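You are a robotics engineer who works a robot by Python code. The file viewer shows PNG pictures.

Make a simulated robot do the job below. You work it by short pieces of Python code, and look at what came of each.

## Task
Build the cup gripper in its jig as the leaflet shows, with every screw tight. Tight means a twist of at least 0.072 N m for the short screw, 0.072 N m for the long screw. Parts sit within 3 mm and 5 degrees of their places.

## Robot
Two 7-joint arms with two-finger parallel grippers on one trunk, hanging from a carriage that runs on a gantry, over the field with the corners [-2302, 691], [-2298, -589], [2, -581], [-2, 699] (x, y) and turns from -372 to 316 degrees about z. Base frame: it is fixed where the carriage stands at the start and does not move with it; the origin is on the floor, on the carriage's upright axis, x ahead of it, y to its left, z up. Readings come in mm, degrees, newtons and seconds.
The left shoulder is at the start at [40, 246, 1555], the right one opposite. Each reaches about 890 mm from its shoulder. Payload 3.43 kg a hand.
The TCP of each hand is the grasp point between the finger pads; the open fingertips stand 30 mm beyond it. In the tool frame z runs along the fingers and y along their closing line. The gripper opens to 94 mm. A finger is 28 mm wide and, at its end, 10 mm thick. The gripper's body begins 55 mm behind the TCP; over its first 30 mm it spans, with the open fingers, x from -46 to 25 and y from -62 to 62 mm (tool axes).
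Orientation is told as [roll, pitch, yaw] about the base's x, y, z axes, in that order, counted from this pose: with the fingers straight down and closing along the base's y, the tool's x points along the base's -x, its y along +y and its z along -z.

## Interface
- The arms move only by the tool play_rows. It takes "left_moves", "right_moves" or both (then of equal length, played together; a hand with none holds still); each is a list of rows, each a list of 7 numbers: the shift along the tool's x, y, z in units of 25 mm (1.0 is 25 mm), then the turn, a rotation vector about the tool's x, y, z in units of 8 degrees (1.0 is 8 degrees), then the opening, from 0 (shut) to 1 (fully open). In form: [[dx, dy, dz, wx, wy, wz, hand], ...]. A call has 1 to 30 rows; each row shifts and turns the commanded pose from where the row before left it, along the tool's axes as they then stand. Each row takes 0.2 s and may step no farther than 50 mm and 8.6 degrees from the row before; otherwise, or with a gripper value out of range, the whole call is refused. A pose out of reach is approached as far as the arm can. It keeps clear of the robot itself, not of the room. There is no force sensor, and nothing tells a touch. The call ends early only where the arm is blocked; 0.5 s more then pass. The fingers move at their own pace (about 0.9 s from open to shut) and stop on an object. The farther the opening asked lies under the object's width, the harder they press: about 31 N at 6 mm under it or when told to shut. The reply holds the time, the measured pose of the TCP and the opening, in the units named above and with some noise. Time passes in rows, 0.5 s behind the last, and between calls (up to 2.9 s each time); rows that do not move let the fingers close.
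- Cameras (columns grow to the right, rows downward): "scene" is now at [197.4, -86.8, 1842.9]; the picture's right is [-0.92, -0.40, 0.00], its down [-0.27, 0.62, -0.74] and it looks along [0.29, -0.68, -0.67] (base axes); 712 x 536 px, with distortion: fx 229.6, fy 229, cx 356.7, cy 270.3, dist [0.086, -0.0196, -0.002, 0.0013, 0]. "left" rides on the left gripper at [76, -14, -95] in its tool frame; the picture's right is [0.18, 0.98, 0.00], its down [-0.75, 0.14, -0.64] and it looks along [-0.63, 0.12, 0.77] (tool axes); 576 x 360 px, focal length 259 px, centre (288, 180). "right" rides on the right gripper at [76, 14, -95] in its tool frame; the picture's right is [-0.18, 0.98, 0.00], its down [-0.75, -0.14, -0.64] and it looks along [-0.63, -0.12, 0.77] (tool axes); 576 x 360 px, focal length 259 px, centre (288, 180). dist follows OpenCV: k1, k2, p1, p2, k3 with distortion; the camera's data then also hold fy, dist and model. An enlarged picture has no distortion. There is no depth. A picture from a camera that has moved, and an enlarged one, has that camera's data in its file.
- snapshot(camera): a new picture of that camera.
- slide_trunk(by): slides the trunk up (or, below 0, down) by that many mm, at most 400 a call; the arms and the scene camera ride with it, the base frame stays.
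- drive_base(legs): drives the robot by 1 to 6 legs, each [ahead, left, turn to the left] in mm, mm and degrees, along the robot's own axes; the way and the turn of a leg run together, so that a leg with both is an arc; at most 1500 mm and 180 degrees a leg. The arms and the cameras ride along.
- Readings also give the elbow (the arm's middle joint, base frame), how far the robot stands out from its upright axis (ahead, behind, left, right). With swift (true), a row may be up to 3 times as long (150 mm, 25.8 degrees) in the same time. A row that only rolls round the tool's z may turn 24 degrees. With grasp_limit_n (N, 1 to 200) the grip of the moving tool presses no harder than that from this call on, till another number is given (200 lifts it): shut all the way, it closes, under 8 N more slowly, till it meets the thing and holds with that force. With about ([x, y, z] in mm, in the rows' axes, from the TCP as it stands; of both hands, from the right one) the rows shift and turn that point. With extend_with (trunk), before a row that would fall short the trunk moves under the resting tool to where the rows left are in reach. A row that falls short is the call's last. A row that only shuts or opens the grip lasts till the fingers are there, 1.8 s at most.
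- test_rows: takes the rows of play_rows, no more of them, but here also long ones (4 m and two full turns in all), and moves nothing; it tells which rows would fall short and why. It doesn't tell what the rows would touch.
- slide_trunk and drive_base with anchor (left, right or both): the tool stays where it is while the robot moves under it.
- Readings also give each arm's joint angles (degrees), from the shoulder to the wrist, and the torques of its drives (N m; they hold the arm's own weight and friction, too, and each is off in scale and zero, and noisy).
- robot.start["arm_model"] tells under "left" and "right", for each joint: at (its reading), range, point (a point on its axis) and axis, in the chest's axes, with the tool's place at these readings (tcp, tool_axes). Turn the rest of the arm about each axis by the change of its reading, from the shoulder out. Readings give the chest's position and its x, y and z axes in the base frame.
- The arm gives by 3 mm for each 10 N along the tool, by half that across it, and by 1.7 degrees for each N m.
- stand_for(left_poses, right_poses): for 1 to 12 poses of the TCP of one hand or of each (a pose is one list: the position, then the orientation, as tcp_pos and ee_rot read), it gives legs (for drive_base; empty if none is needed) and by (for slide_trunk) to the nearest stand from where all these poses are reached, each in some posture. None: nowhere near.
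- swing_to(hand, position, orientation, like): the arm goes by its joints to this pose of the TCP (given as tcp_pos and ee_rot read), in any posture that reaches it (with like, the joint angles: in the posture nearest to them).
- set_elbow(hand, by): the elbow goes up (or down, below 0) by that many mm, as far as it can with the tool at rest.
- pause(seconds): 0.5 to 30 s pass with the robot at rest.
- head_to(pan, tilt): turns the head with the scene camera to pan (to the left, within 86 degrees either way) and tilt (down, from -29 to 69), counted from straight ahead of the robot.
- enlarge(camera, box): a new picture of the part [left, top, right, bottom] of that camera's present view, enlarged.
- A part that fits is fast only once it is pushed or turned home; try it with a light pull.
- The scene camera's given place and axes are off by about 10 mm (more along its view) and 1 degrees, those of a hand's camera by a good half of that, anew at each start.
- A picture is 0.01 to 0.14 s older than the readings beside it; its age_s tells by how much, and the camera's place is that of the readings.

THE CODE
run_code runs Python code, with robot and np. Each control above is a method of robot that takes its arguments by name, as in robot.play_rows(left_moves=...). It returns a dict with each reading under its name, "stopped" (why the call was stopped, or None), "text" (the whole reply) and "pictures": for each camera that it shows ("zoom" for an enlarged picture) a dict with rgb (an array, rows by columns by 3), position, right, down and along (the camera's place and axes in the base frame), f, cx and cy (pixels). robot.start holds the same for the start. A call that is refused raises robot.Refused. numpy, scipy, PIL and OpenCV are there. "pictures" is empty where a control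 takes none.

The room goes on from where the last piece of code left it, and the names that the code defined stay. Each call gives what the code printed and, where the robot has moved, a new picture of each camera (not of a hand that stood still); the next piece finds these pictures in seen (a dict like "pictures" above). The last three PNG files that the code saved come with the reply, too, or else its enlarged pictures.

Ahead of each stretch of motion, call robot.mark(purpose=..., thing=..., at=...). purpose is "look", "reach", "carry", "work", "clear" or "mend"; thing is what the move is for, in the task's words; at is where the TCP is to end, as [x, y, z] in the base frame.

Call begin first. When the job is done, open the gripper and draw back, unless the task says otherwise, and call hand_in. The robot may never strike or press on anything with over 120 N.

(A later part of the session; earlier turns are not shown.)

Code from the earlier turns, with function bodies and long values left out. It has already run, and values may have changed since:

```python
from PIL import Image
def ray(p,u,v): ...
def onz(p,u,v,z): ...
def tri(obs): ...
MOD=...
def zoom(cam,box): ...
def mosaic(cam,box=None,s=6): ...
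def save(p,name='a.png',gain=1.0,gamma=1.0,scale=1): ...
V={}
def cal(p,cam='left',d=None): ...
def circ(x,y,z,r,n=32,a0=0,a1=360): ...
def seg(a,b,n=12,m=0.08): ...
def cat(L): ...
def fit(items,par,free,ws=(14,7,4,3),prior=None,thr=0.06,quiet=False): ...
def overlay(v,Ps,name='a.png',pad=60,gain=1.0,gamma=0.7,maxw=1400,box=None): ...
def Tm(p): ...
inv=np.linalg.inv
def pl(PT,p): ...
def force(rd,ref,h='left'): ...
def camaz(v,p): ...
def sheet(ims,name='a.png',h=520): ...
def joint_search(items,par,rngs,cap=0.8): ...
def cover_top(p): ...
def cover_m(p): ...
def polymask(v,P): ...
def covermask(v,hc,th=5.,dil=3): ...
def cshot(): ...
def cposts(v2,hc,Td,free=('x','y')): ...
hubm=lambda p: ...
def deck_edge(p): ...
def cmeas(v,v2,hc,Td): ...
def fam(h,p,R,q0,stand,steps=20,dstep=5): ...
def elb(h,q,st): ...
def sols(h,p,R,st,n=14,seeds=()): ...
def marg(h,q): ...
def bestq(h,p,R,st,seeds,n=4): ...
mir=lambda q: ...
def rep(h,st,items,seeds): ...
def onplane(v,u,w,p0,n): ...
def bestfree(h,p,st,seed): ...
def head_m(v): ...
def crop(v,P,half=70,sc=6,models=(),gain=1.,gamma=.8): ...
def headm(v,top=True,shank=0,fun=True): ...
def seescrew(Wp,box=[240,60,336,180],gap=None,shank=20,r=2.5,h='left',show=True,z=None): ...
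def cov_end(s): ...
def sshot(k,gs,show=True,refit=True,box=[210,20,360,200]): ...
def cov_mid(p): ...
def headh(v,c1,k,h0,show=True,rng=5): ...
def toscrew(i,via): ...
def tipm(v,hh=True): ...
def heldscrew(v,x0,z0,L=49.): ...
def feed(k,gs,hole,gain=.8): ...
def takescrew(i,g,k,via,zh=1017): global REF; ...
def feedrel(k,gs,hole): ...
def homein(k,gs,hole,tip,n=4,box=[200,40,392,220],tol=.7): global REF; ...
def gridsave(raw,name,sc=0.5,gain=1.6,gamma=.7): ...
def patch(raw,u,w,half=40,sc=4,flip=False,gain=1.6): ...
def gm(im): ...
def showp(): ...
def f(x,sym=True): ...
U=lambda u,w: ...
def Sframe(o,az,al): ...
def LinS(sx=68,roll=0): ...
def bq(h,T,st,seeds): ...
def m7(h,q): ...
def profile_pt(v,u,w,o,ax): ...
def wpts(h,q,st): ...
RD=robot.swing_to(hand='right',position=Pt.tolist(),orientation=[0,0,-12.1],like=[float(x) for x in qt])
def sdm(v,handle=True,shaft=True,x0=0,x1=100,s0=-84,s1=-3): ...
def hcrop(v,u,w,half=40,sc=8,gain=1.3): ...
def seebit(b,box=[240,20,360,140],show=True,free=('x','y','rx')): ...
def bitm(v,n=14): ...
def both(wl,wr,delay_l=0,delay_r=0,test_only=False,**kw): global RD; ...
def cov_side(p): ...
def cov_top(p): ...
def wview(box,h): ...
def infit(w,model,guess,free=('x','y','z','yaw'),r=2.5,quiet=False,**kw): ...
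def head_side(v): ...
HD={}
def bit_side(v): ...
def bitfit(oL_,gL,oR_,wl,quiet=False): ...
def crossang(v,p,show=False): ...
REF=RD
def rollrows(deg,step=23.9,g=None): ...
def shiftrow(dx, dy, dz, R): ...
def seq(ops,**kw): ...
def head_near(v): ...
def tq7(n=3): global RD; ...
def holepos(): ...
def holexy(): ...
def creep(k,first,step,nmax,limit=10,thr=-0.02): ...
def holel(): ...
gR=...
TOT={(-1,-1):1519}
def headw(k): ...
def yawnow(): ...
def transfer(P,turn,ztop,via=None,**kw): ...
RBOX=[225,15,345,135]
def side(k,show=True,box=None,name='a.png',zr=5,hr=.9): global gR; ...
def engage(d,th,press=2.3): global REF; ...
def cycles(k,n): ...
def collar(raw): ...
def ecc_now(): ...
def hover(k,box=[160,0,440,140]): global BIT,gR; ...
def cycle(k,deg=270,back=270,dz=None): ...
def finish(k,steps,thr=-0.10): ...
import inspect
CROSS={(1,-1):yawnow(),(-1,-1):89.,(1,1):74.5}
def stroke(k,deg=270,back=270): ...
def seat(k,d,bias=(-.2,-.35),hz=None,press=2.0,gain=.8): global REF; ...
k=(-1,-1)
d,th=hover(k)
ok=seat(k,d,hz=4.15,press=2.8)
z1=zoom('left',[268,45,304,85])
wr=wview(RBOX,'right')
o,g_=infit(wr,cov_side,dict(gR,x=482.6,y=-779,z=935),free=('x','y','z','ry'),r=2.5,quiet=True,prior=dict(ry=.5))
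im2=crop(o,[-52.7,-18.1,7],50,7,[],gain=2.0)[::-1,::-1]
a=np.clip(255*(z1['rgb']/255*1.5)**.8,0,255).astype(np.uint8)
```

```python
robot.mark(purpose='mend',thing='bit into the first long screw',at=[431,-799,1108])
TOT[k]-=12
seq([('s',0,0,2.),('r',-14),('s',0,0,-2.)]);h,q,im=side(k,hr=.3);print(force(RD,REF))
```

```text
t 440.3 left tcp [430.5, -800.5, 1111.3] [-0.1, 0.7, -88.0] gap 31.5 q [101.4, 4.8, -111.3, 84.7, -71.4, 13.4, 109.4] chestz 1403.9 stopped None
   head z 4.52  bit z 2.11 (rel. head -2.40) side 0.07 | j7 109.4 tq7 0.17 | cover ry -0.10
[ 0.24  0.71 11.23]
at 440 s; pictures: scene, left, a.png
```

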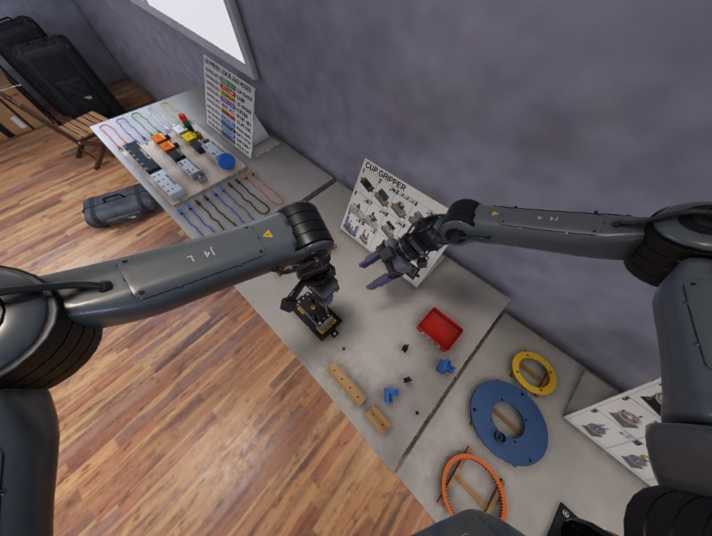

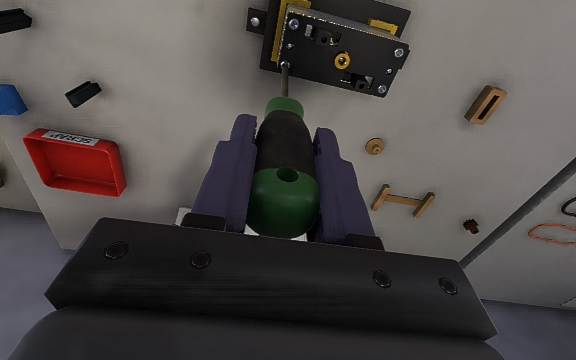

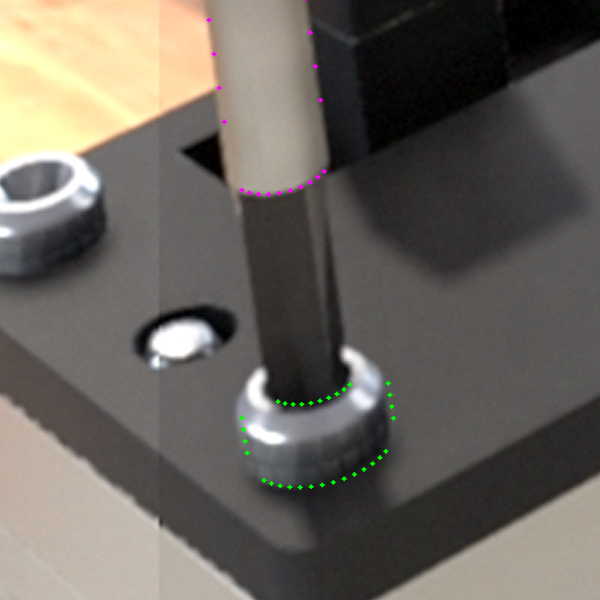

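```python
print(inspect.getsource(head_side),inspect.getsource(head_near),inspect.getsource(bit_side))
def depth(k,name='a.png',sc=5):
    wr=wview(RBOX,'right');o,g_=infit(wr,cov_side,dict(gR,x=482.6,y=-779,z=935),free=('x','y','z','ry'),r=2.5,quiet=True,prior=dict(ry=.5))
    hd=dict(HD[k],hh=4.1);a0=camaz(o,hd)[0];az=np.radians(a0+90)
    pp=lambda p:dict(hd,x=hd['x']+p['u']*np.cos(az),y=hd['y']+p['u']*np.sin(az),z=p['z'])
    m0=head_near(o);m=lambda p:m0(pp(p))
    h=joint_search([(o,m)],dict(u=0,z=hd['z']),dict(u=(1,.1),z=(.8,.1)),cap=1.5);h=fit([(o,m)],h,['u','z'],ws=(2,2))
    mb0=bit_side(o);mb=lambda p:mb0(pp(p))
    q=joint_search([(o,mb)],dict(u=h['u'],z=hd['z']-2.5),dict(u=(1,.1),z=(1.5,.1)),cap=2);q=fit([(o,mb)],q,['u','z'],ws=(2,2))
    print('rel',q['z']-h['z'],'side',q['u']-h['u'])
    Image.fromarray(crop(o,[hd['x'],hd['y'],hd['z']+5],80,sc,[m(h),mb(q)],gain=1.6)[::-1,::-1]).save(name)
depth(k)
z1=zoom('left',[268,45,304,85]);Image.fromarray(np.clip(255*(z1['rgb']/255*1.5)**.8,0,255).astype(np.uint8)).crop((200,110,380,260)).resize((900,750),Image.BICUBIC).save('b.png')
```

```text
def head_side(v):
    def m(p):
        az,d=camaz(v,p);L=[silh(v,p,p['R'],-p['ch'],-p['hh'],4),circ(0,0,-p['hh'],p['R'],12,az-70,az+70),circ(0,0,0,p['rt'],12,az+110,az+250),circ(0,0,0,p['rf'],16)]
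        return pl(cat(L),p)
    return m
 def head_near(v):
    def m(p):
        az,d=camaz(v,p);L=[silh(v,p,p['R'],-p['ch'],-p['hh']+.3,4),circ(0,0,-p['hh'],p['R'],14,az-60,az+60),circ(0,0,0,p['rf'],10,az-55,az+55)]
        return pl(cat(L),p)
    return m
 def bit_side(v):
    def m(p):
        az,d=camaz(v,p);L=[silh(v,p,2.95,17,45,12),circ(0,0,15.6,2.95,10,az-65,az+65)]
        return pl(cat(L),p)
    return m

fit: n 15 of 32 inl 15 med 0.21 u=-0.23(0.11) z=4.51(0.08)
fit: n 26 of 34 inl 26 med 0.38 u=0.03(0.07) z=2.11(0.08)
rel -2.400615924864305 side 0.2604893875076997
at 440 s; pictures: a.png, b.png
```

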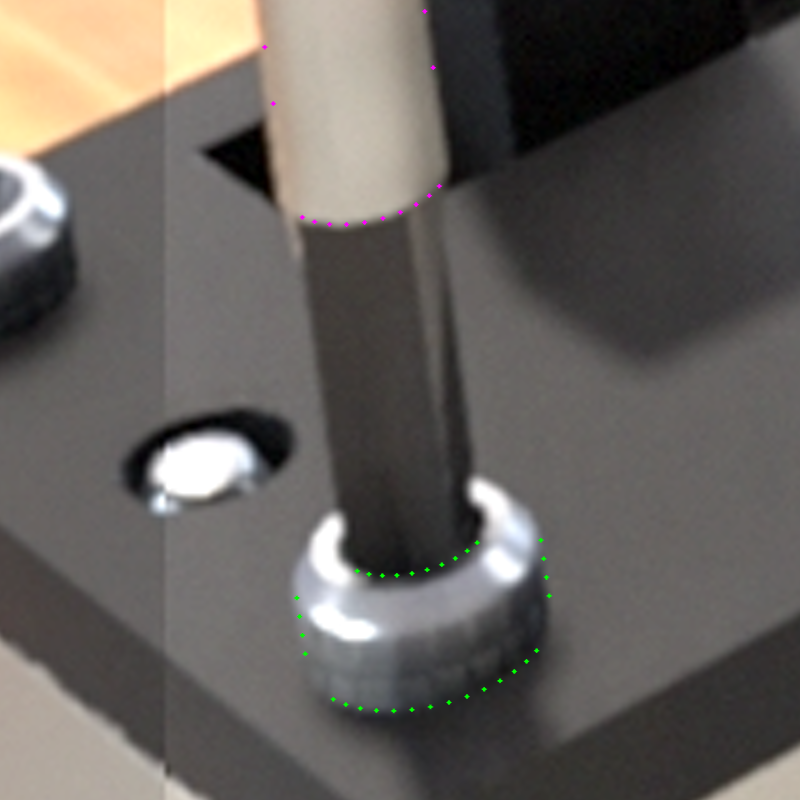

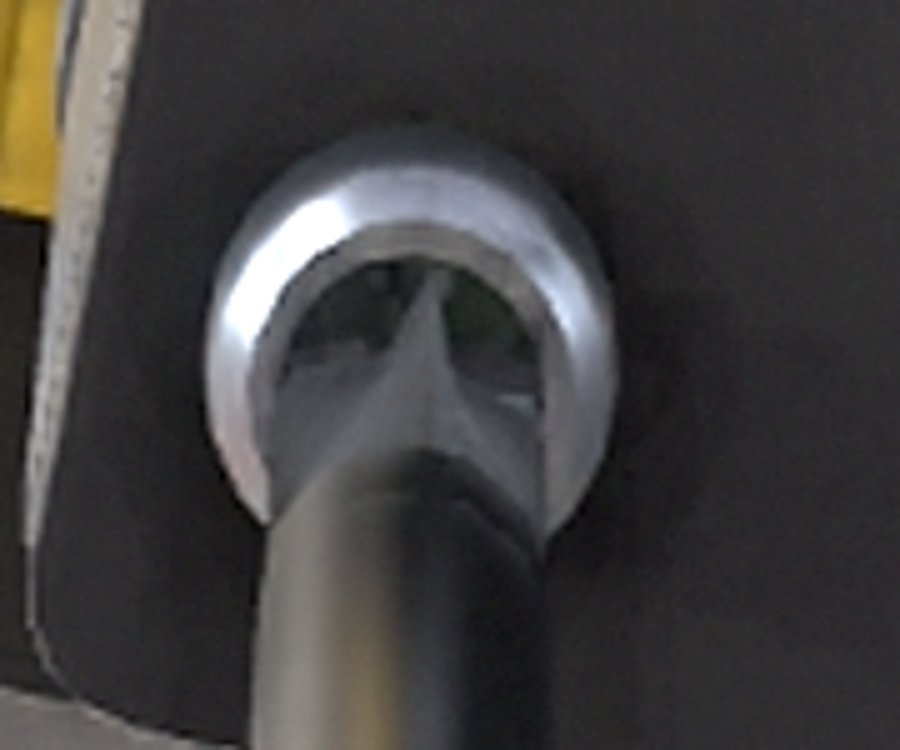

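```python
robot.mark(purpose='work',thing='first long screw',at=[431,-799,1108])
TOT[k]=1516
L=finish(k,[24,15],thr=-0.04)
z1=zoom('left',[268,45,304,85]);Image.fromarray(np.clip(255*(z1['rgb']/255*1.5)**.8,0,255).astype(np.uint8)).crop((200,110,380,260)).resize((900,750),Image.BICUBIC).save('b.png')
```

```text
t 441.1 left tcp [430.2, -799.8, 1111.4] [-0.2, 0.4, -111.4] gap 31.5 q [104.4, 4.0, -115.1, 86.1, -67.3, 16.1, 88.3] chestz 1403.1 stopped None
   head z 4.54  bit z 1.87 (rel. head -2.67) side -0.09 | j7 88.3 tq7 -0.08 | cover ry -0.12
   torque over baseline [(1540, 0.21)] F [-1.9  1.6 12. ]
at 441 s; pictures: scene, left, a.png, b.png
```

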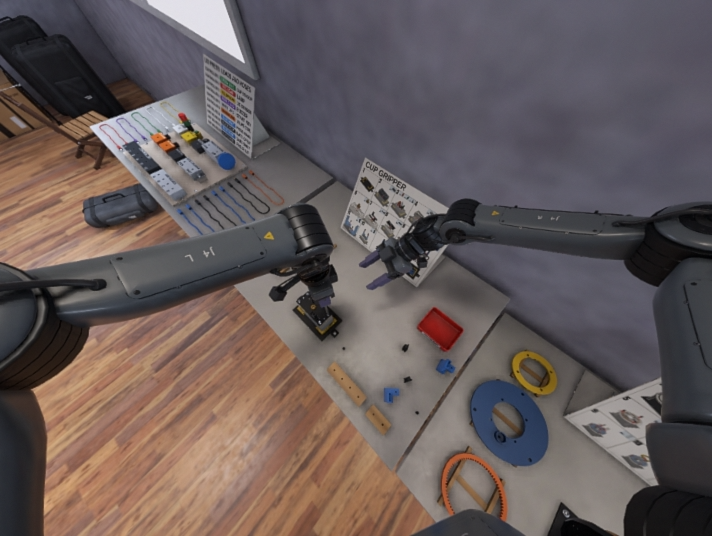

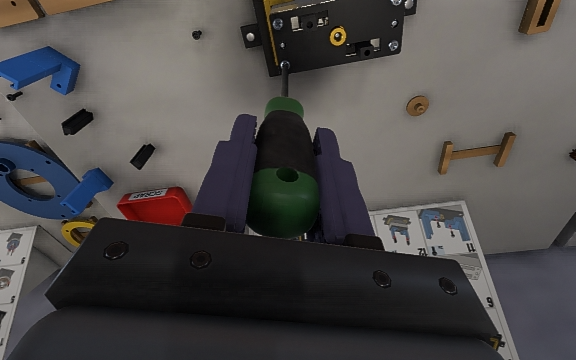

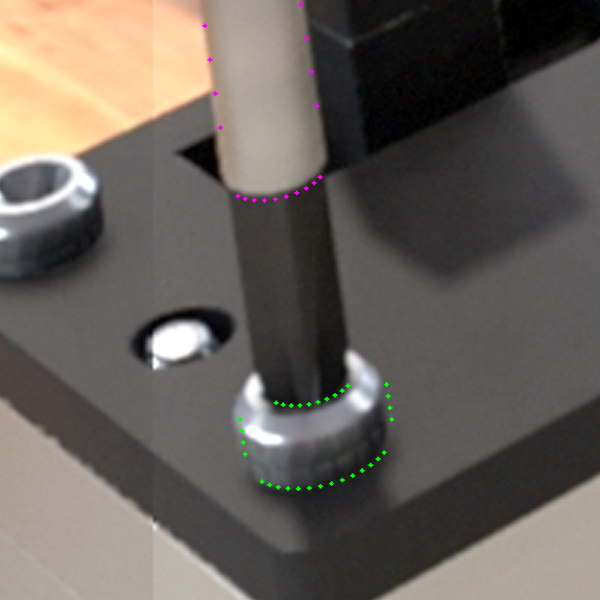

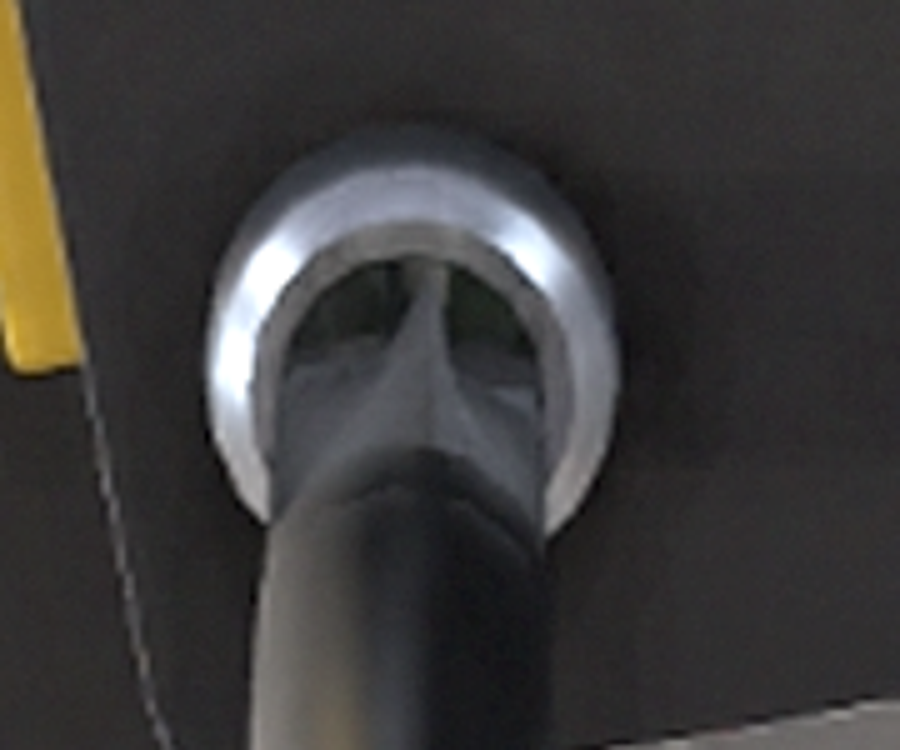

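```python
CROSS[k]=yawnow()
print(MOD['right']['rng'])
wLs=wview([0,30,180,230],'left')
save(wLs,'a.png',gain=1.2,gamma=.8,scale=1.0)
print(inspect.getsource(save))
sS=mosaic('scene',[330,330,470,430]);cS6=cal(sS,'scene');save(cS6,'b.png',gain=1.2,gamma=.8,scale=1.5)
```

```text
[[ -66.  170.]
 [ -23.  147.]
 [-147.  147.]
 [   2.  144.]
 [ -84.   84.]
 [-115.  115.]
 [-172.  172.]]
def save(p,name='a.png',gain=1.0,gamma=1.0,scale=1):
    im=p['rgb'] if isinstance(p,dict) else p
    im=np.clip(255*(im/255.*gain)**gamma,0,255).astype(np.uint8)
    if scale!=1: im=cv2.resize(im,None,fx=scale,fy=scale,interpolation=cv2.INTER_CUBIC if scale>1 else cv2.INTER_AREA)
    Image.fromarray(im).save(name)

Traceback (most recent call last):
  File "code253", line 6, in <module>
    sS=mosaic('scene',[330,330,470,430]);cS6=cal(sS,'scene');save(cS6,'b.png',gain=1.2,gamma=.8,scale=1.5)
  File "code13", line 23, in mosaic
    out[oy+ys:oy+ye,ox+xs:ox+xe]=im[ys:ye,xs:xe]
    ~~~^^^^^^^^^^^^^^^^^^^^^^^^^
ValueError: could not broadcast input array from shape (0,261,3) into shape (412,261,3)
at 441 s; pictures: a.png
```

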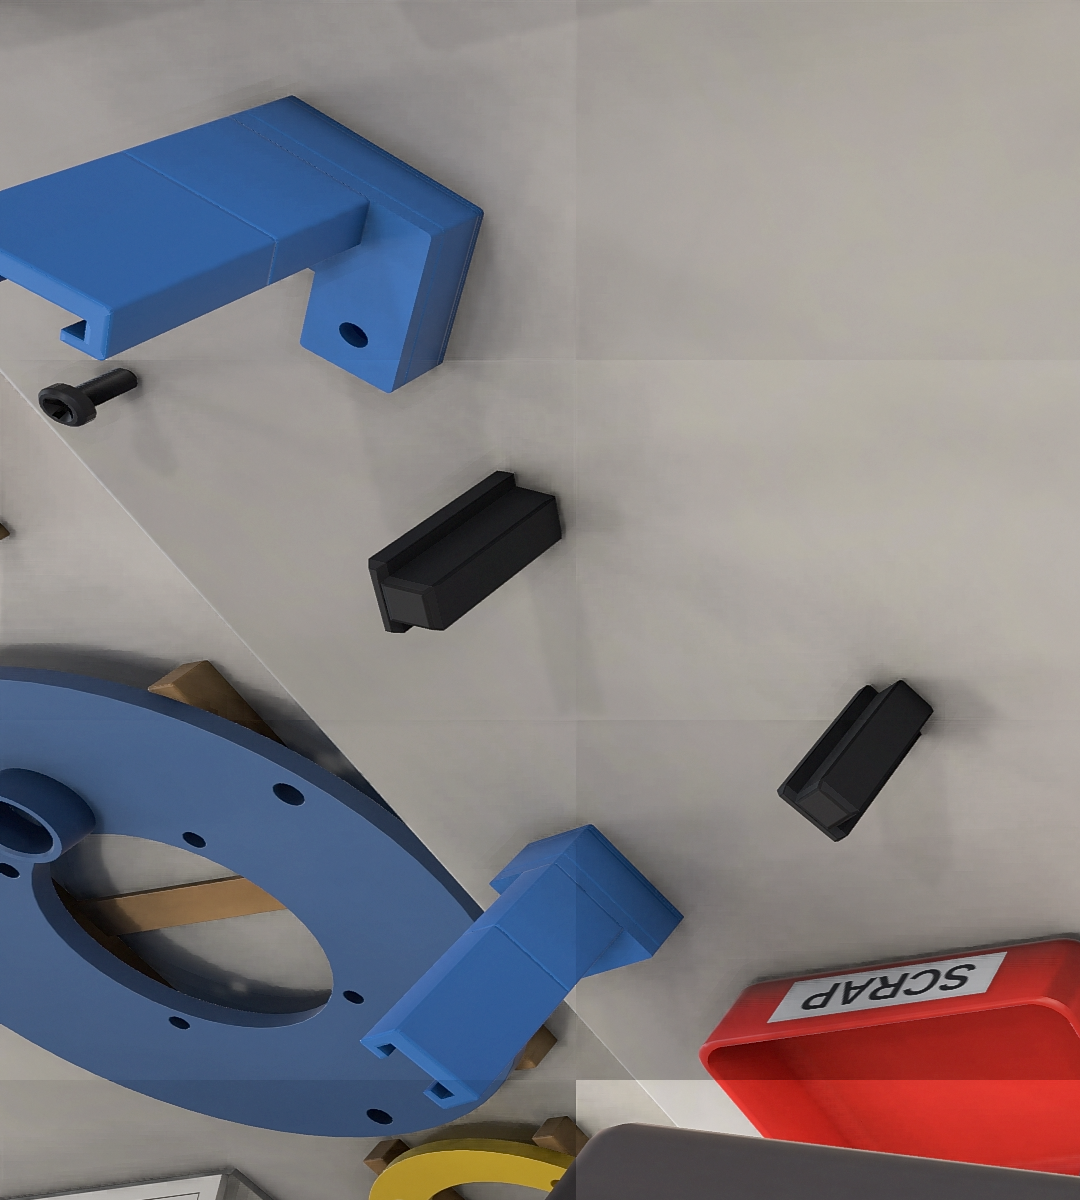

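```python
sA=cal(zoom('scene',[365,365,435,420]),'scene');sB=cal(zoom('scene',[395,335,465,390]),'scene')
print(sA['rgb'].shape)
sheet([np.clip(255*(s['rgb']/255*1.3)**.8,0,255).astype(np.uint8) for s in (sA,sB)],'b.png',h=536)
# finger A from the left view
P={'heel_out':(484,210),'heel_in':(292,96),'toe_out':(443,363)}
for n,uv in P.items(): print(n,onz(wLs,*uv,850).round(1))
for z in (865,867,869):
    print(z,[onz(wLs,*uv,z).round(1) for uv in [(431,234),(391,392),(300,343),(353,335),(368,201),(362,242)]])
for n,uv in {'p1':(497,471),'p2':(513,474),'n1':(555,496),'n2':(561,537),'screwtip':(134,378)}.items(): print(n,onz(wLs,*uv,850).round(1))
print(wLs['position'])
```

```text
(539, 712, 3)
heel_out [ 162.5 -772.5  850. ]
heel_in [ 138.1 -745.1  850. ]
toe_out [ 130.3 -801.1  850. ]
865 [array([ 160.2, -772.8,  865. ]), array([ 127.5, -801.6,  865. ]), array([ 115.5, -788.2,  865. ]), array([ 128.3, -788.7,  865. ]), array([ 151.8, -764.6,  865. ]), array([ 144.6, -771.6,  865. ])]
867 [array([ 161.9, -772.5,  867. ]), array([ 129.3, -801.2,  867. ]), array([ 117.4, -787.9,  867. ]), array([ 130.2, -788.4,  867. ]), array([ 153.5, -764.3,  867. ]), array([ 146.4, -771.4,  867. ])]
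869 [array([ 163.5, -772.2,  869. ]), array([ 131.2, -800.7,  869. ]), array([ 119.4, -787.5,  869. ]), array([ 132.1, -788. ,  869. ]), array([ 155.2, -764.1,  869. ]), array([ 148.1, -771.1,  869. ])]
p1 [ 124.9 -827.   850. ]
p2 [ 128.3 -828.4  850. ]
n1 [ 134.7 -835.4  850. ]
n2 [ 129.  -845.5  850. ]
screwtip [  56.4 -791.5  850. ]
[ 449.03 -723.14 1209.08]
at 441 s; pictures: b.png
```

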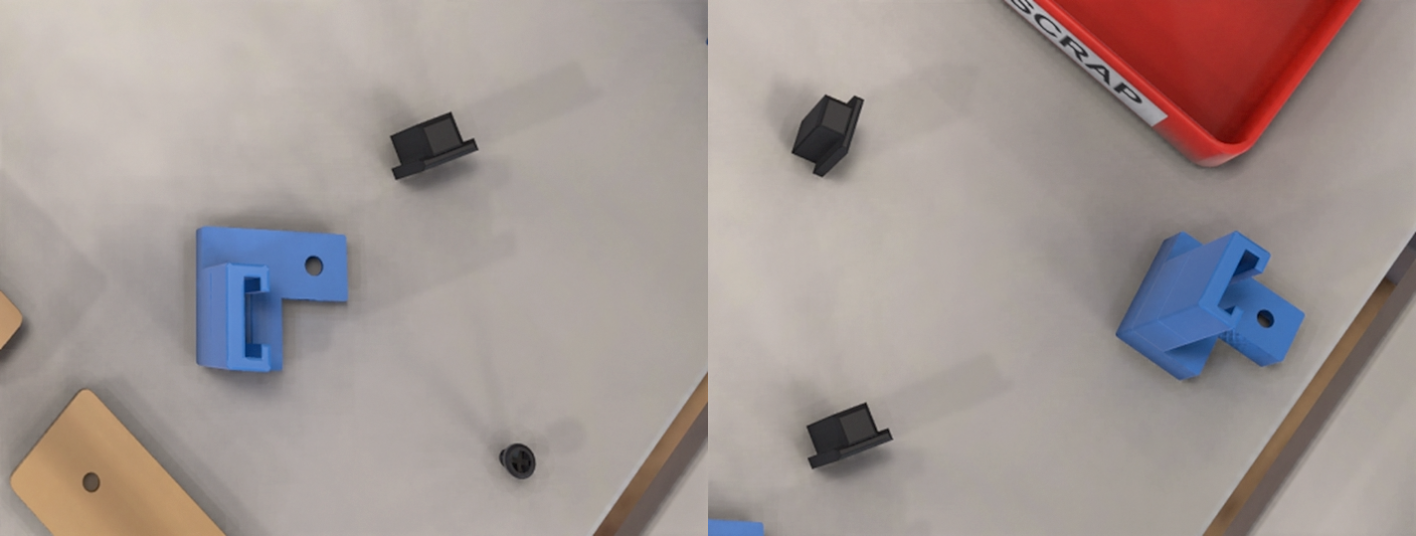

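```python
def hidden(P,C,boxes,eps=.25):
    D=C-P;hid=np.zeros(len(P),bool)
    for b in boxes:
        lo=np.array([b[0],b[2],b[4]])+eps*.2;hi=np.array([b[1],b[3],b[5]])-eps*.2
        with np.errstate(divide='ignore',invalid='ignore'):
            t0=(lo-P)/D;t1=(hi-P)/D
        tn=np.nanmax(np.minimum(t0,t1),1);tf=np.nanmin(np.maximum(t0,t1),1)
        hid|=(np.minimum(tf,1)-np.maximum(tn,0))*np.linalg.norm(D,axis=1)>eps
    return hid
def poly(v,edges,boxes,p0,extra=(),keep=None):
    """edge model with the hidden points left out; extra: (T in the view's frame, boxes)"""
    P,_=edges(p0);C=(inv(Tm(p0))@np.r_[v['position'],1])[:3];vis=~hidden(P,C,boxes(p0))
    for T,bs in extra:
        M=inv(T)@Tm(p0);vis&=~hidden(P@M[:3,:3].T+M[:3,3],(inv(T)@np.r_[v['position'],1])[:3],bs)
    if keep is not None: vis&=keep(P)
    def m(p):
        P,T=edges(p);return pl((P[vis],T[vis]),p)
    return m
def loop(pts,z,ns,m=.12,skip=()):
    return [seg((*pts[i],z),(*pts[(i+1)%len(pts)],z),ns[i],m) for i in range(len(pts)) if ns[i]>0]
FG=dict(xh=-33.8,xt=9.7,yo=8.5,yi=-9.,yb=-28.5,xb=-10.3,hf=17.,xu=-21.8,yu=-2.5,H=75.,xs0=-29.,xs1=-24.3,ws=9.8,wo=6.,zs=40.,hr=2.8,x=130,y=-789,z=850,yaw=-138.4,rx=0,ry=0)
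def fg_boxes(p):
    yc=(p['yb']+p['yu'])/2
    return [(p['xh'],p['xt'],p['yi'],p['yo'],0,p['hf']),(p['xh'],p['xb'],p['yb'],p['yo'],0,p['hf']),(p['xh'],p['xu'],p['yb'],p['yu'],0,p['zs']),(p['xh'],p['xs0'],p['yb'],p['yu'],0,p['H']),
            (p['xh'],p['xu'],p['yb'],yc-p['ws'],0,p['H']),(p['xh'],p['xu'],yc+p['ws'],p['yu'],0,p['H']),(p['xs1'],p['xu'],p['yb'],yc-p['wo'],0,p['H']),(p['xs1'],p['xu'],yc+p['wo'],p['yu'],0,p['H'])]
def fg_edges(p):
    xh,xt,yo,yi,yb,xb,hf,xu,yu,H=[p[k] for k in 'xh xt yo yi yb xb hf xu yu H'.split()];yc=(yb+yu)/2;ws,wo=p['ws'],p['wo']
    L=loop([(xh,yb),(xb,yb),(xb,yi),(xt,yi),(xt,yo),(xh,yo)],0,[8,7,7,7,14,12])
    L+=loop([(xu,yb),(xb,yb),(xb,yi),(xt,yi),(xt,yo),(xh,yo),(xh,yu),(xu,yu)],hf,[4,7,7,7,14,4,4,0])
    L+=[seg((x,y,1.5),(x,y,hf),5,.15) for x,y in [(xb,yb),(xt,yi),(xt,yo),(xh,yo)]]
    L+=[seg((xh,yb,2),(xh,yb,H),18)]+[seg((x,y,hf),(x,y,H),16) for x,y in [(xu,yb),(xu,yu),(xh,yu)]]
    L+=loop([(xh,yb),(xu,yb),(xu,yc-wo),(p['xs1'],yc-wo),(p['xs1'],yc-ws),(p['xs0'],yc-ws),(p['xs0'],yc+ws),(p['xs1'],yc+ws),(p['xs1'],yc+wo),(xu,yc+wo),(xu,yu),(xh,yu)],H,[5,3,1,2,2,8,2,2,1,3,5,10],m=.2)
    L+=[seg((xu,yc+s*wo,p['zs']),(xu,yc+s*wo,H),8) for s in (1,-1)]+[seg((xu,yc-wo,p['zs']),(xu,yc+wo,p['zs']),4,.2)]
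    L+=[circ(0,0,hf,p['hr'],16)]
    return cat(L)
fgm=lambda v,p,**kw:poly(v,fg_edges,fg_boxes,p,**kw)
o_,d_=ray(wLs,108,307);t=((np.array([153.5,-764.3])-o_[:2])@d_[:2])/(d_[:2]@d_[:2]);print(o_+t*d_)
FG['H']=float((o_+t*d_)[2]-850)
m=fgm(wLs,FG);FA=joint_search([(wLs,m)],FG,dict(x=(2,.5),y=(2,.5),yaw=(2,1)))
FA=fit([(wLs,m)],FA,['x','y','yaw','hf','H'],ws=(8,5,3))
overlay(wLs,m(FA),'a.png',gain=1.2)
m2=fgm(sA,FA);FAs=joint_search([(sA,m2)],FA,dict(x=(5,.5),y=(5,.5),yaw=(2,1)));FAs=fit([(sA,m2)],FAs,['x','y','yaw'],ws=(5,3));overlay(sA,m2(FAs),'b.png',gain=1.2,maxw=900)
```

```text
[ 153.44 -763.84  933.43]
fit: n 93 of 183 inl 77 med 0.36 x=131.63(0.11) y=-788.36(0.05) yaw=-138.95(0.15) hf=18.49(0.15) H=85.25(0.13)
fit: n 130 of 184 inl 115 med 0.52 x=131.25(0.08) y=-789.55(0.06) yaw=-138.39(0.16)
at 441 s; pictures: a.png, b.png
```

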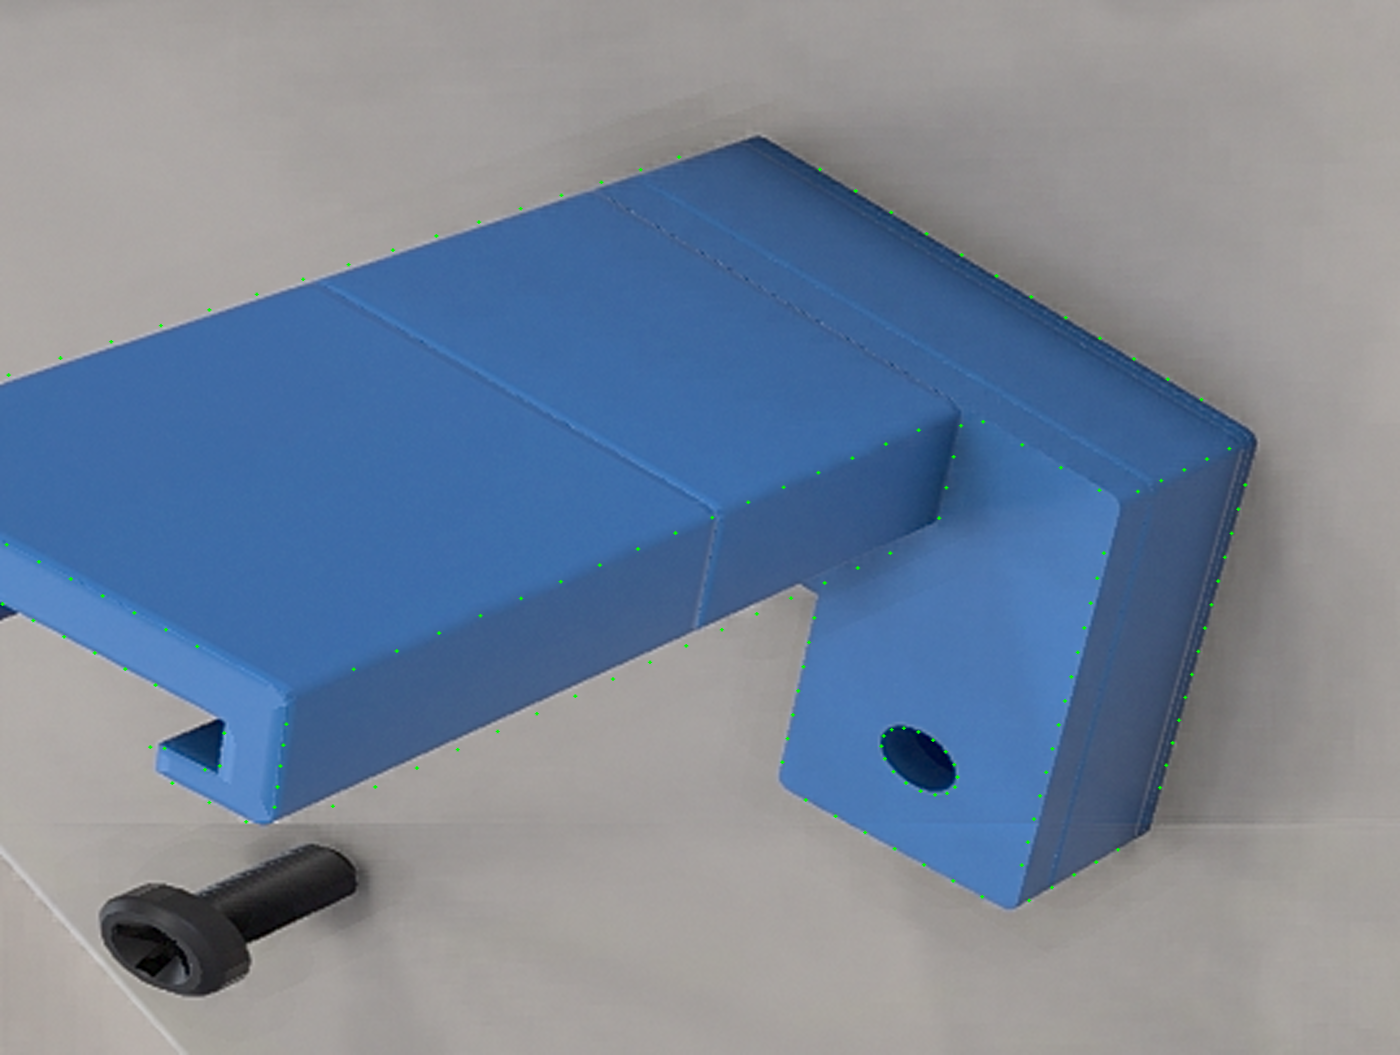

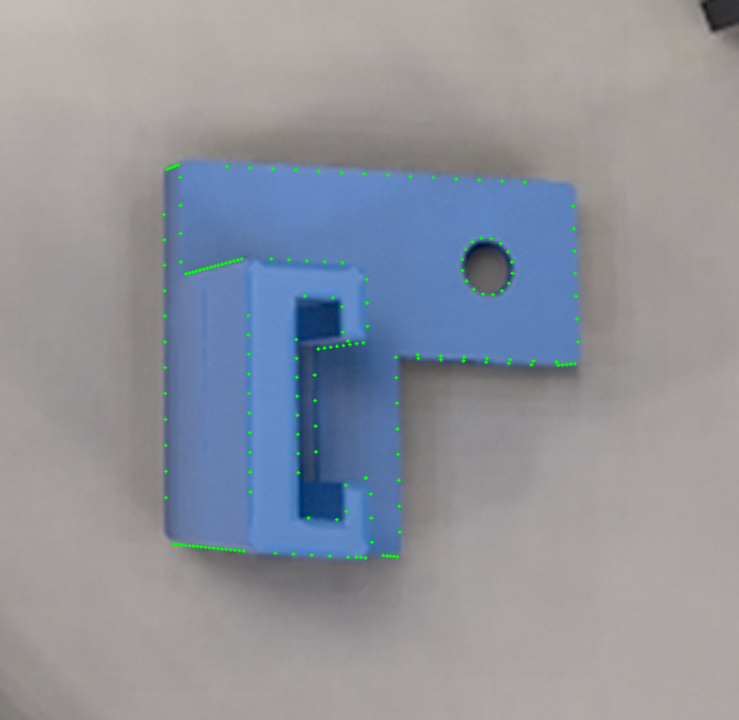

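```python
print([onz(wLs,*uv,850).round(1) for uv in [(590,825),(683,916),(651,958)]],onz(sB,1265-712,319,868.5).round(1),onz(sB,1304-712,313,868.5).round(1),onz(sB,1282-712,361,868.5).round(1))
FA.update(xu=-22.3,zs=48)
tB=onz(sB,1304-712,313,868.5)-onz(sB,1282-712,361,868.5);yB=np.degrees(np.arctan2(tB[1],tB[0]))-90;hB=onz(sB,1265-712,319,868.5);print(yB)
FB=dict(FA,x=hB[0],y=hB[1],yaw=yB)
m=fgm(sB,FB);FBs=joint_search([(sB,m)],FB,dict(x=(3,.5),y=(3,.5),yaw=(5,1)));FBs=fit([(sB,m)],FBs,['x','y','yaw'],ws=(5,3))
m=fgm(wLs,FBs);FB=joint_search([(wLs,m)],FBs,dict(x=(4,.5),y=(4,.5),yaw=(2,1)));FB=fit([(wLs,m)],FB,['x','y','yaw'],ws=(5,3))
def multi(views,shape,mk,free,pfree=('x','y','yaw'),ws=(5,3,2),**kw):
    par=dict(shape);its=[]
    for i,(v,p) in enumerate(views):
        for k_ in ('x','y','z','yaw','rx','ry'): par[k_+str(i)+'_']=p[k_]
    get=lambda par,i:dict({k_:x for k_,x in par.items() if not k_.endswith('_')},**{k_:par[k_+str(i)+'_'] for k_ in ('x','y','z','yaw','rx','ry')})
    ms=[mk(v,get(par,i)) for i,(v,p) in enumerate(views)]
    its=[(v,(lambda par,i=i:ms[i](get(par,i)))) for i,(v,p) in enumerate(views)]
    par=fit(its,par,list(free)+[k_+str(i)+'_' for i in range(len(views)) for k_ in pfree],ws=ws,**kw)
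    return [get(par,i) for i in range(len(views))],ms
ps,ms=multi([(wLs,FA),(sA,FAs),(wLs,FB),(sB,FBs)],FA,fgm,'xh xt yo yi yb xb hf xu yu H xs0 xs1 ws wo hr'.split())
FA,FAs,FB,FBs=ps
sheet([overlay(v,m(p),None,gain=1.2,pad=25) for v,m,p in zip([wLs,wLs],[ms[0],ms[2]],[FA,FB])],'a.png',h=750)
sheet([overlay(v,m(p),None,gain=1.2,pad=25) for v,m,p in zip([sA,sB],[ms[1],ms[3]],[FAs,FBs])],'b.png',h=650)
```

```text
[array([  79.3, -927.9,  850. ]), array([  85.4, -963.6,  850. ]), array([  65.6, -977.2,  850. ])] [  53.  -960.7  868.5] [  45.  -971.   868.5] [  42.1 -954.   868.5]
-170.33315704171494
fit: n 136 of 192 inl 128 med 0.47 x=50.93(0.08) y=-962.35(0.08) yaw=-170.77(0.18)
fit: n 117 of 143 inl 108 med 0.40 x=51.39(0.16) y=-960.78(0.12) yaw=-170.81(0.25)
fit: n 476 of 702 inl 466 med 0.20 xh=-33.77(0.10) xt=9.91(0.10) yo=8.99(0.08) yi=-8.94(0.08) yb=-28.02(0.11) xb=-10.31(0.14) hf=18.07(0.12) xu=-22.76(0.12) yu=-2.31(0.10) H=85.23(0.10) xs0=-29.24(0.11) xs1=-24.76(0.17) ws=9.77(0.09) wo=6.11(0.12) hr=2.66(0.04) x0_=131.30(0.13) y0_=-788.22(0.07) yaw0_=-138.90(0.17) x1_=131.06(0.09) y1_=-789.53(0.08) yaw1_=-137.96(0.19) x2_=51.09(0.17) y2_=-960.42(0.15) yaw2_=-170.85(0.23) x3_=50.82(0.10) y3_=-962.18(0.09) yaw3_=-170.55(0.19)
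at 441 s; pictures: a.png, b.png
```

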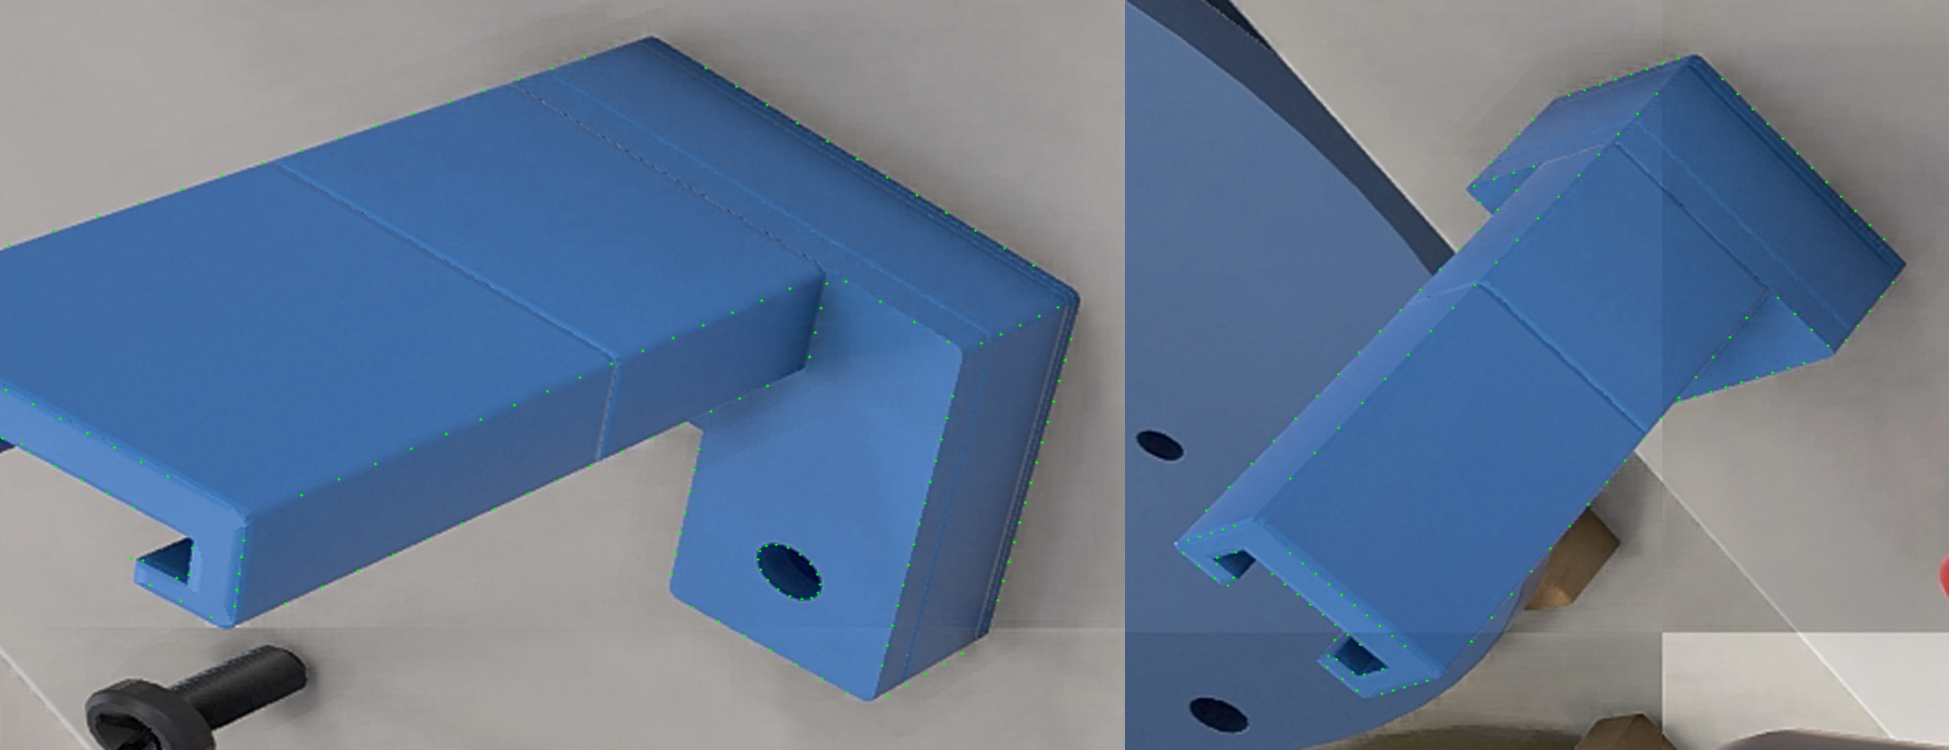

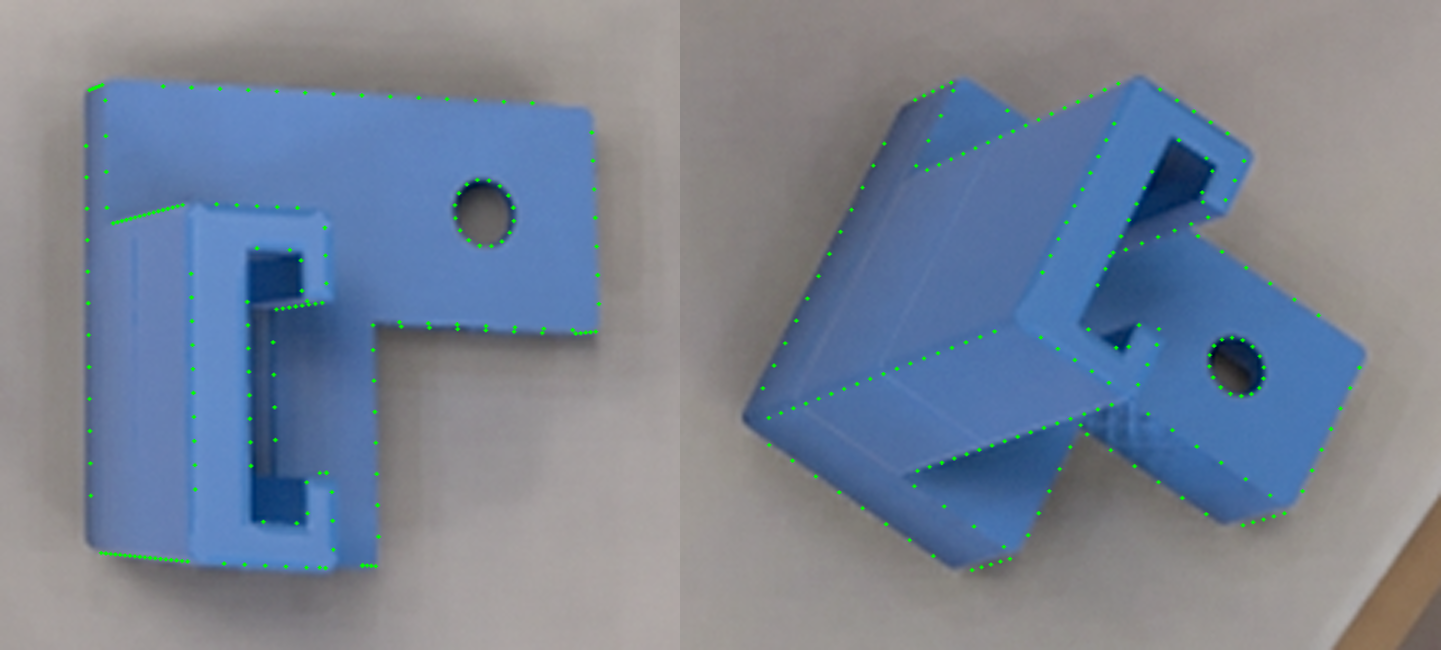

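```python
FG=dict(FA);FG.update(xu=-22.6,yb=-28.2,wo=6.3)
PD=dict(t=3.2,w=9.,n=12.,wn=5.5,H=40.,ch=1.,x=0,y=0,z=850,yaw=0,rx=0,ry=0)
def pd_boxes(p): return [(0,p['t'],-p['w'],p['w'],0,p['H']-.6),(0,p['n'],-p['wn'],p['wn'],0,p['H']-.6)]
def pd_edges(p):
    t,w,n,wn,H,c=[p[k] for k in 't w n wn H ch'.split()]
    pts=[(0,-w),(t,-w),(t,-wn),(n,-wn),(n,wn),(t,wn),(t,w),(0,w)]
    L=loop(pts,0,[2,2,4,6,4,2,2,9],m=.2)+loop(pts,H-c,[2,2,4,6,4,2,2,9],m=.2)+[seg((x,y,1),(x,y,H-c),12) for x,y in [(0,-w),(t,-w),(n,-wn),(n,wn),(t,w),(0,w)]]
    return cat(L)
pdm=lambda v,p,**kw:poly(v,pd_edges,pd_boxes,p,**kw)
for nm,uvs,v in [('A left',[(497,471),(513,474),(555,496),(561,537)],wLs),('A scene',[(393,168),(397,179),(391,150)],sA),('B left',[(867,685),(903,680),(933,710),(921,735)],wLs),('B scene',[(793-712,153),(822-712,177),(813-712,171)],sB)]:
    print(nm,[onz(v,*uv,850).round(1) for uv in uvs])
print(tri([(wLs,370,560),(sA,398,179)]),tri([(wLs,428,589),(sA,425,122)]),tri([(wLs,387,631),(sA,478,148)]))
print('screw',tri([(wLs,60,407),(sA,520,461)]))
im1=np.clip(255*(wLs['rgb'][440:660,340:590]/255*3)**.7,0,255).astype(np.uint8);im2=np.clip(255*(wLs['rgb'][650:870,750:970]/255*3)**.7,0,255).astype(np.uint8)
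sheet([im1,im2],'a.png',h=800)
sheet([np.clip(255*(sA['rgb'][90:200,370:500]/255*2.5)**.7,0,255).astype(np.uint8),np.clip(255*(sB['rgb'][80:190,60:170]/255*2.5)**.7,0,255).astype(np.uint8)],'b.png',h=600)
```

```text
A left [array([ 124.9, -827. ,  850. ]), array([ 128.3, -828.4,  850. ]), array([ 134.7, -835.4,  850. ]), array([ 129. , -845.5,  850. ])]
A scene [array([ 130., -830.,  850.]), array([ 127.1, -828.4,  850. ]), array([ 133.6, -833.5,  850. ])]
B left [array([ 182.2, -898.7,  850. ]), array([ 192.5, -899. ,  850. ]), array([ 195.7, -909.1,  850. ]), array([ 188.5, -916.1,  850. ])]
B scene [array([ 194. , -899.2,  850. ]), array([ 182., -900.,  850.]), array([ 185.4, -899.4,  850. ])]
(array([ 132.02, -822.45,  902.97]), [2.55, 2.55]) (array([ 134.83, -836.75,  898.25]), [1.55, 1.55]) (array([ 119.49, -843.03,  899.4 ]), [0.5, 0.5])
screw (array([  56.8 , -791.31,  870.26]), [0.88, 0.88])
at 441 s; pictures: a.png, b.png
```

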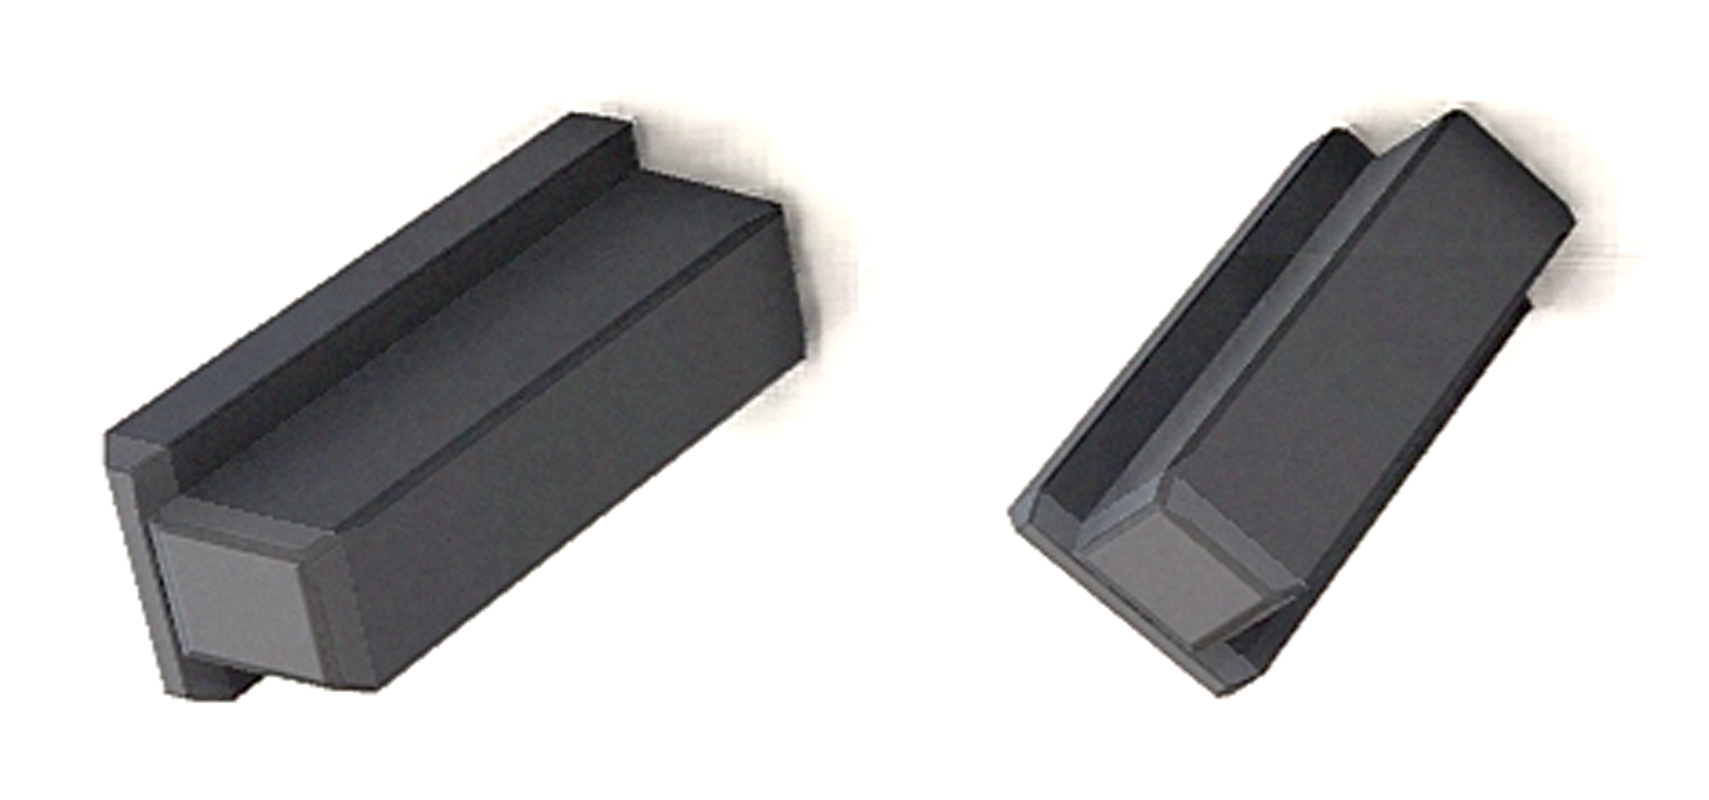

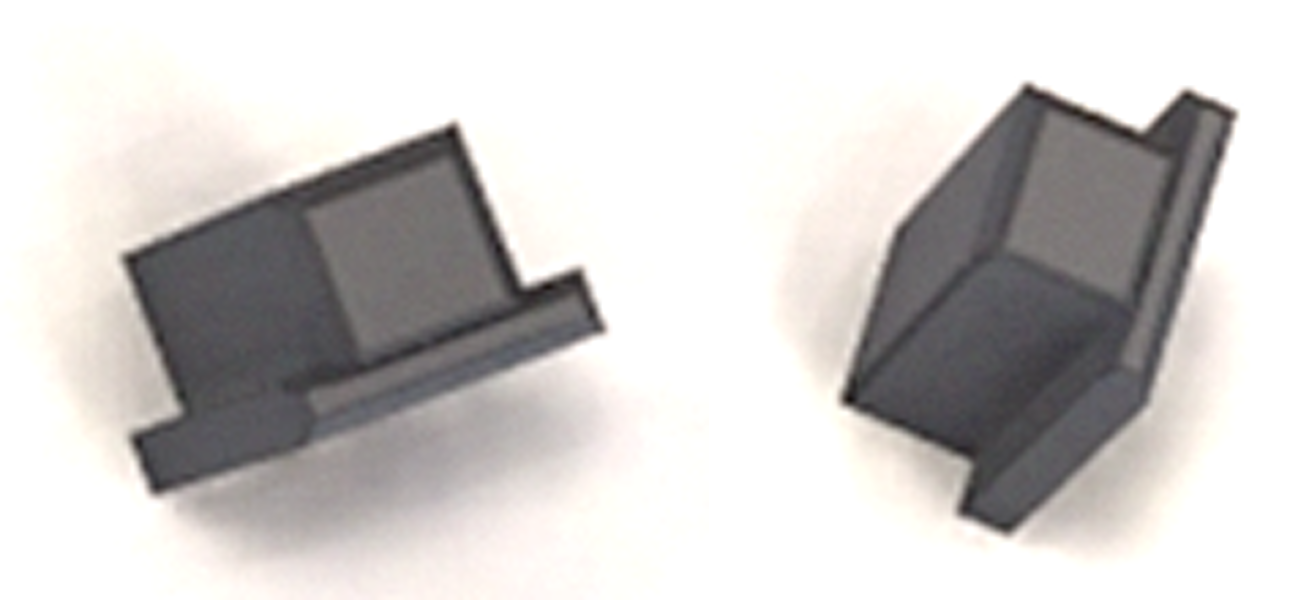

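```python
lf=mosaic('left',[365,195,495,275]);Image.fromarray(lf['rgb'][::-1,::-1]).resize((1560,960),Image.BICUBIC).save('a.png')
print(V.keys(),[ (k_,V[k_]['rgb'].shape) for k_ in V if isinstance(V[k_],dict) and 'rgb' in V[k_]])
s1=zoom('scene',[345,160,455,290]);Image.fromarray(s1['rgb']).resize((1424,1078),Image.BICUBIC).save('b.png')
import os;print(os.listdir('.'))
```

```text
dict_keys(['l1', 'r1', 'l2', 'r2', 'l3', 'l4', 'l5', 'l6', 'l7', 'l8', 'l9', 'l10', 'l11', 'l12', 'l13', 'l14', 'rbheld', 'racks', 'cover']) [('l1', (1080, 1728, 3)), ('r1', (1080, 1728, 3)), ('l2', (1080, 1728, 3)), ('r2', (1080, 1728, 3)), ('l3', (1080, 1728, 3)), ('l4', (1440, 3456, 3)), ('l5', (1440, 3456, 3)), ('l6', (1440, 3456, 3)), ('l7', (1440, 3456, 3)), ('l8', (1440, 3456, 3)), ('l9', (1440, 1728, 3)), ('l10', (1440, 2304, 3)), ('l11', (1440, 2880, 3)), ('l12', (720, 1152, 3)), ('l13', (1440, 2304, 3)), ('l14', (1440, 1152, 3)), ('rbheld', (1080, 1152, 3)), ('racks', (1440, 1152, 3)), ('cover', (1440, 2304, 3))]
['now.json', '.link', 'leaf.png', '.new', 'a.png', '.mark', 'c.png', '.shown', 'printed.txt', 'pics', 'x.png', 'b.png']
at 441 s; pictures: a.png, b.png
```

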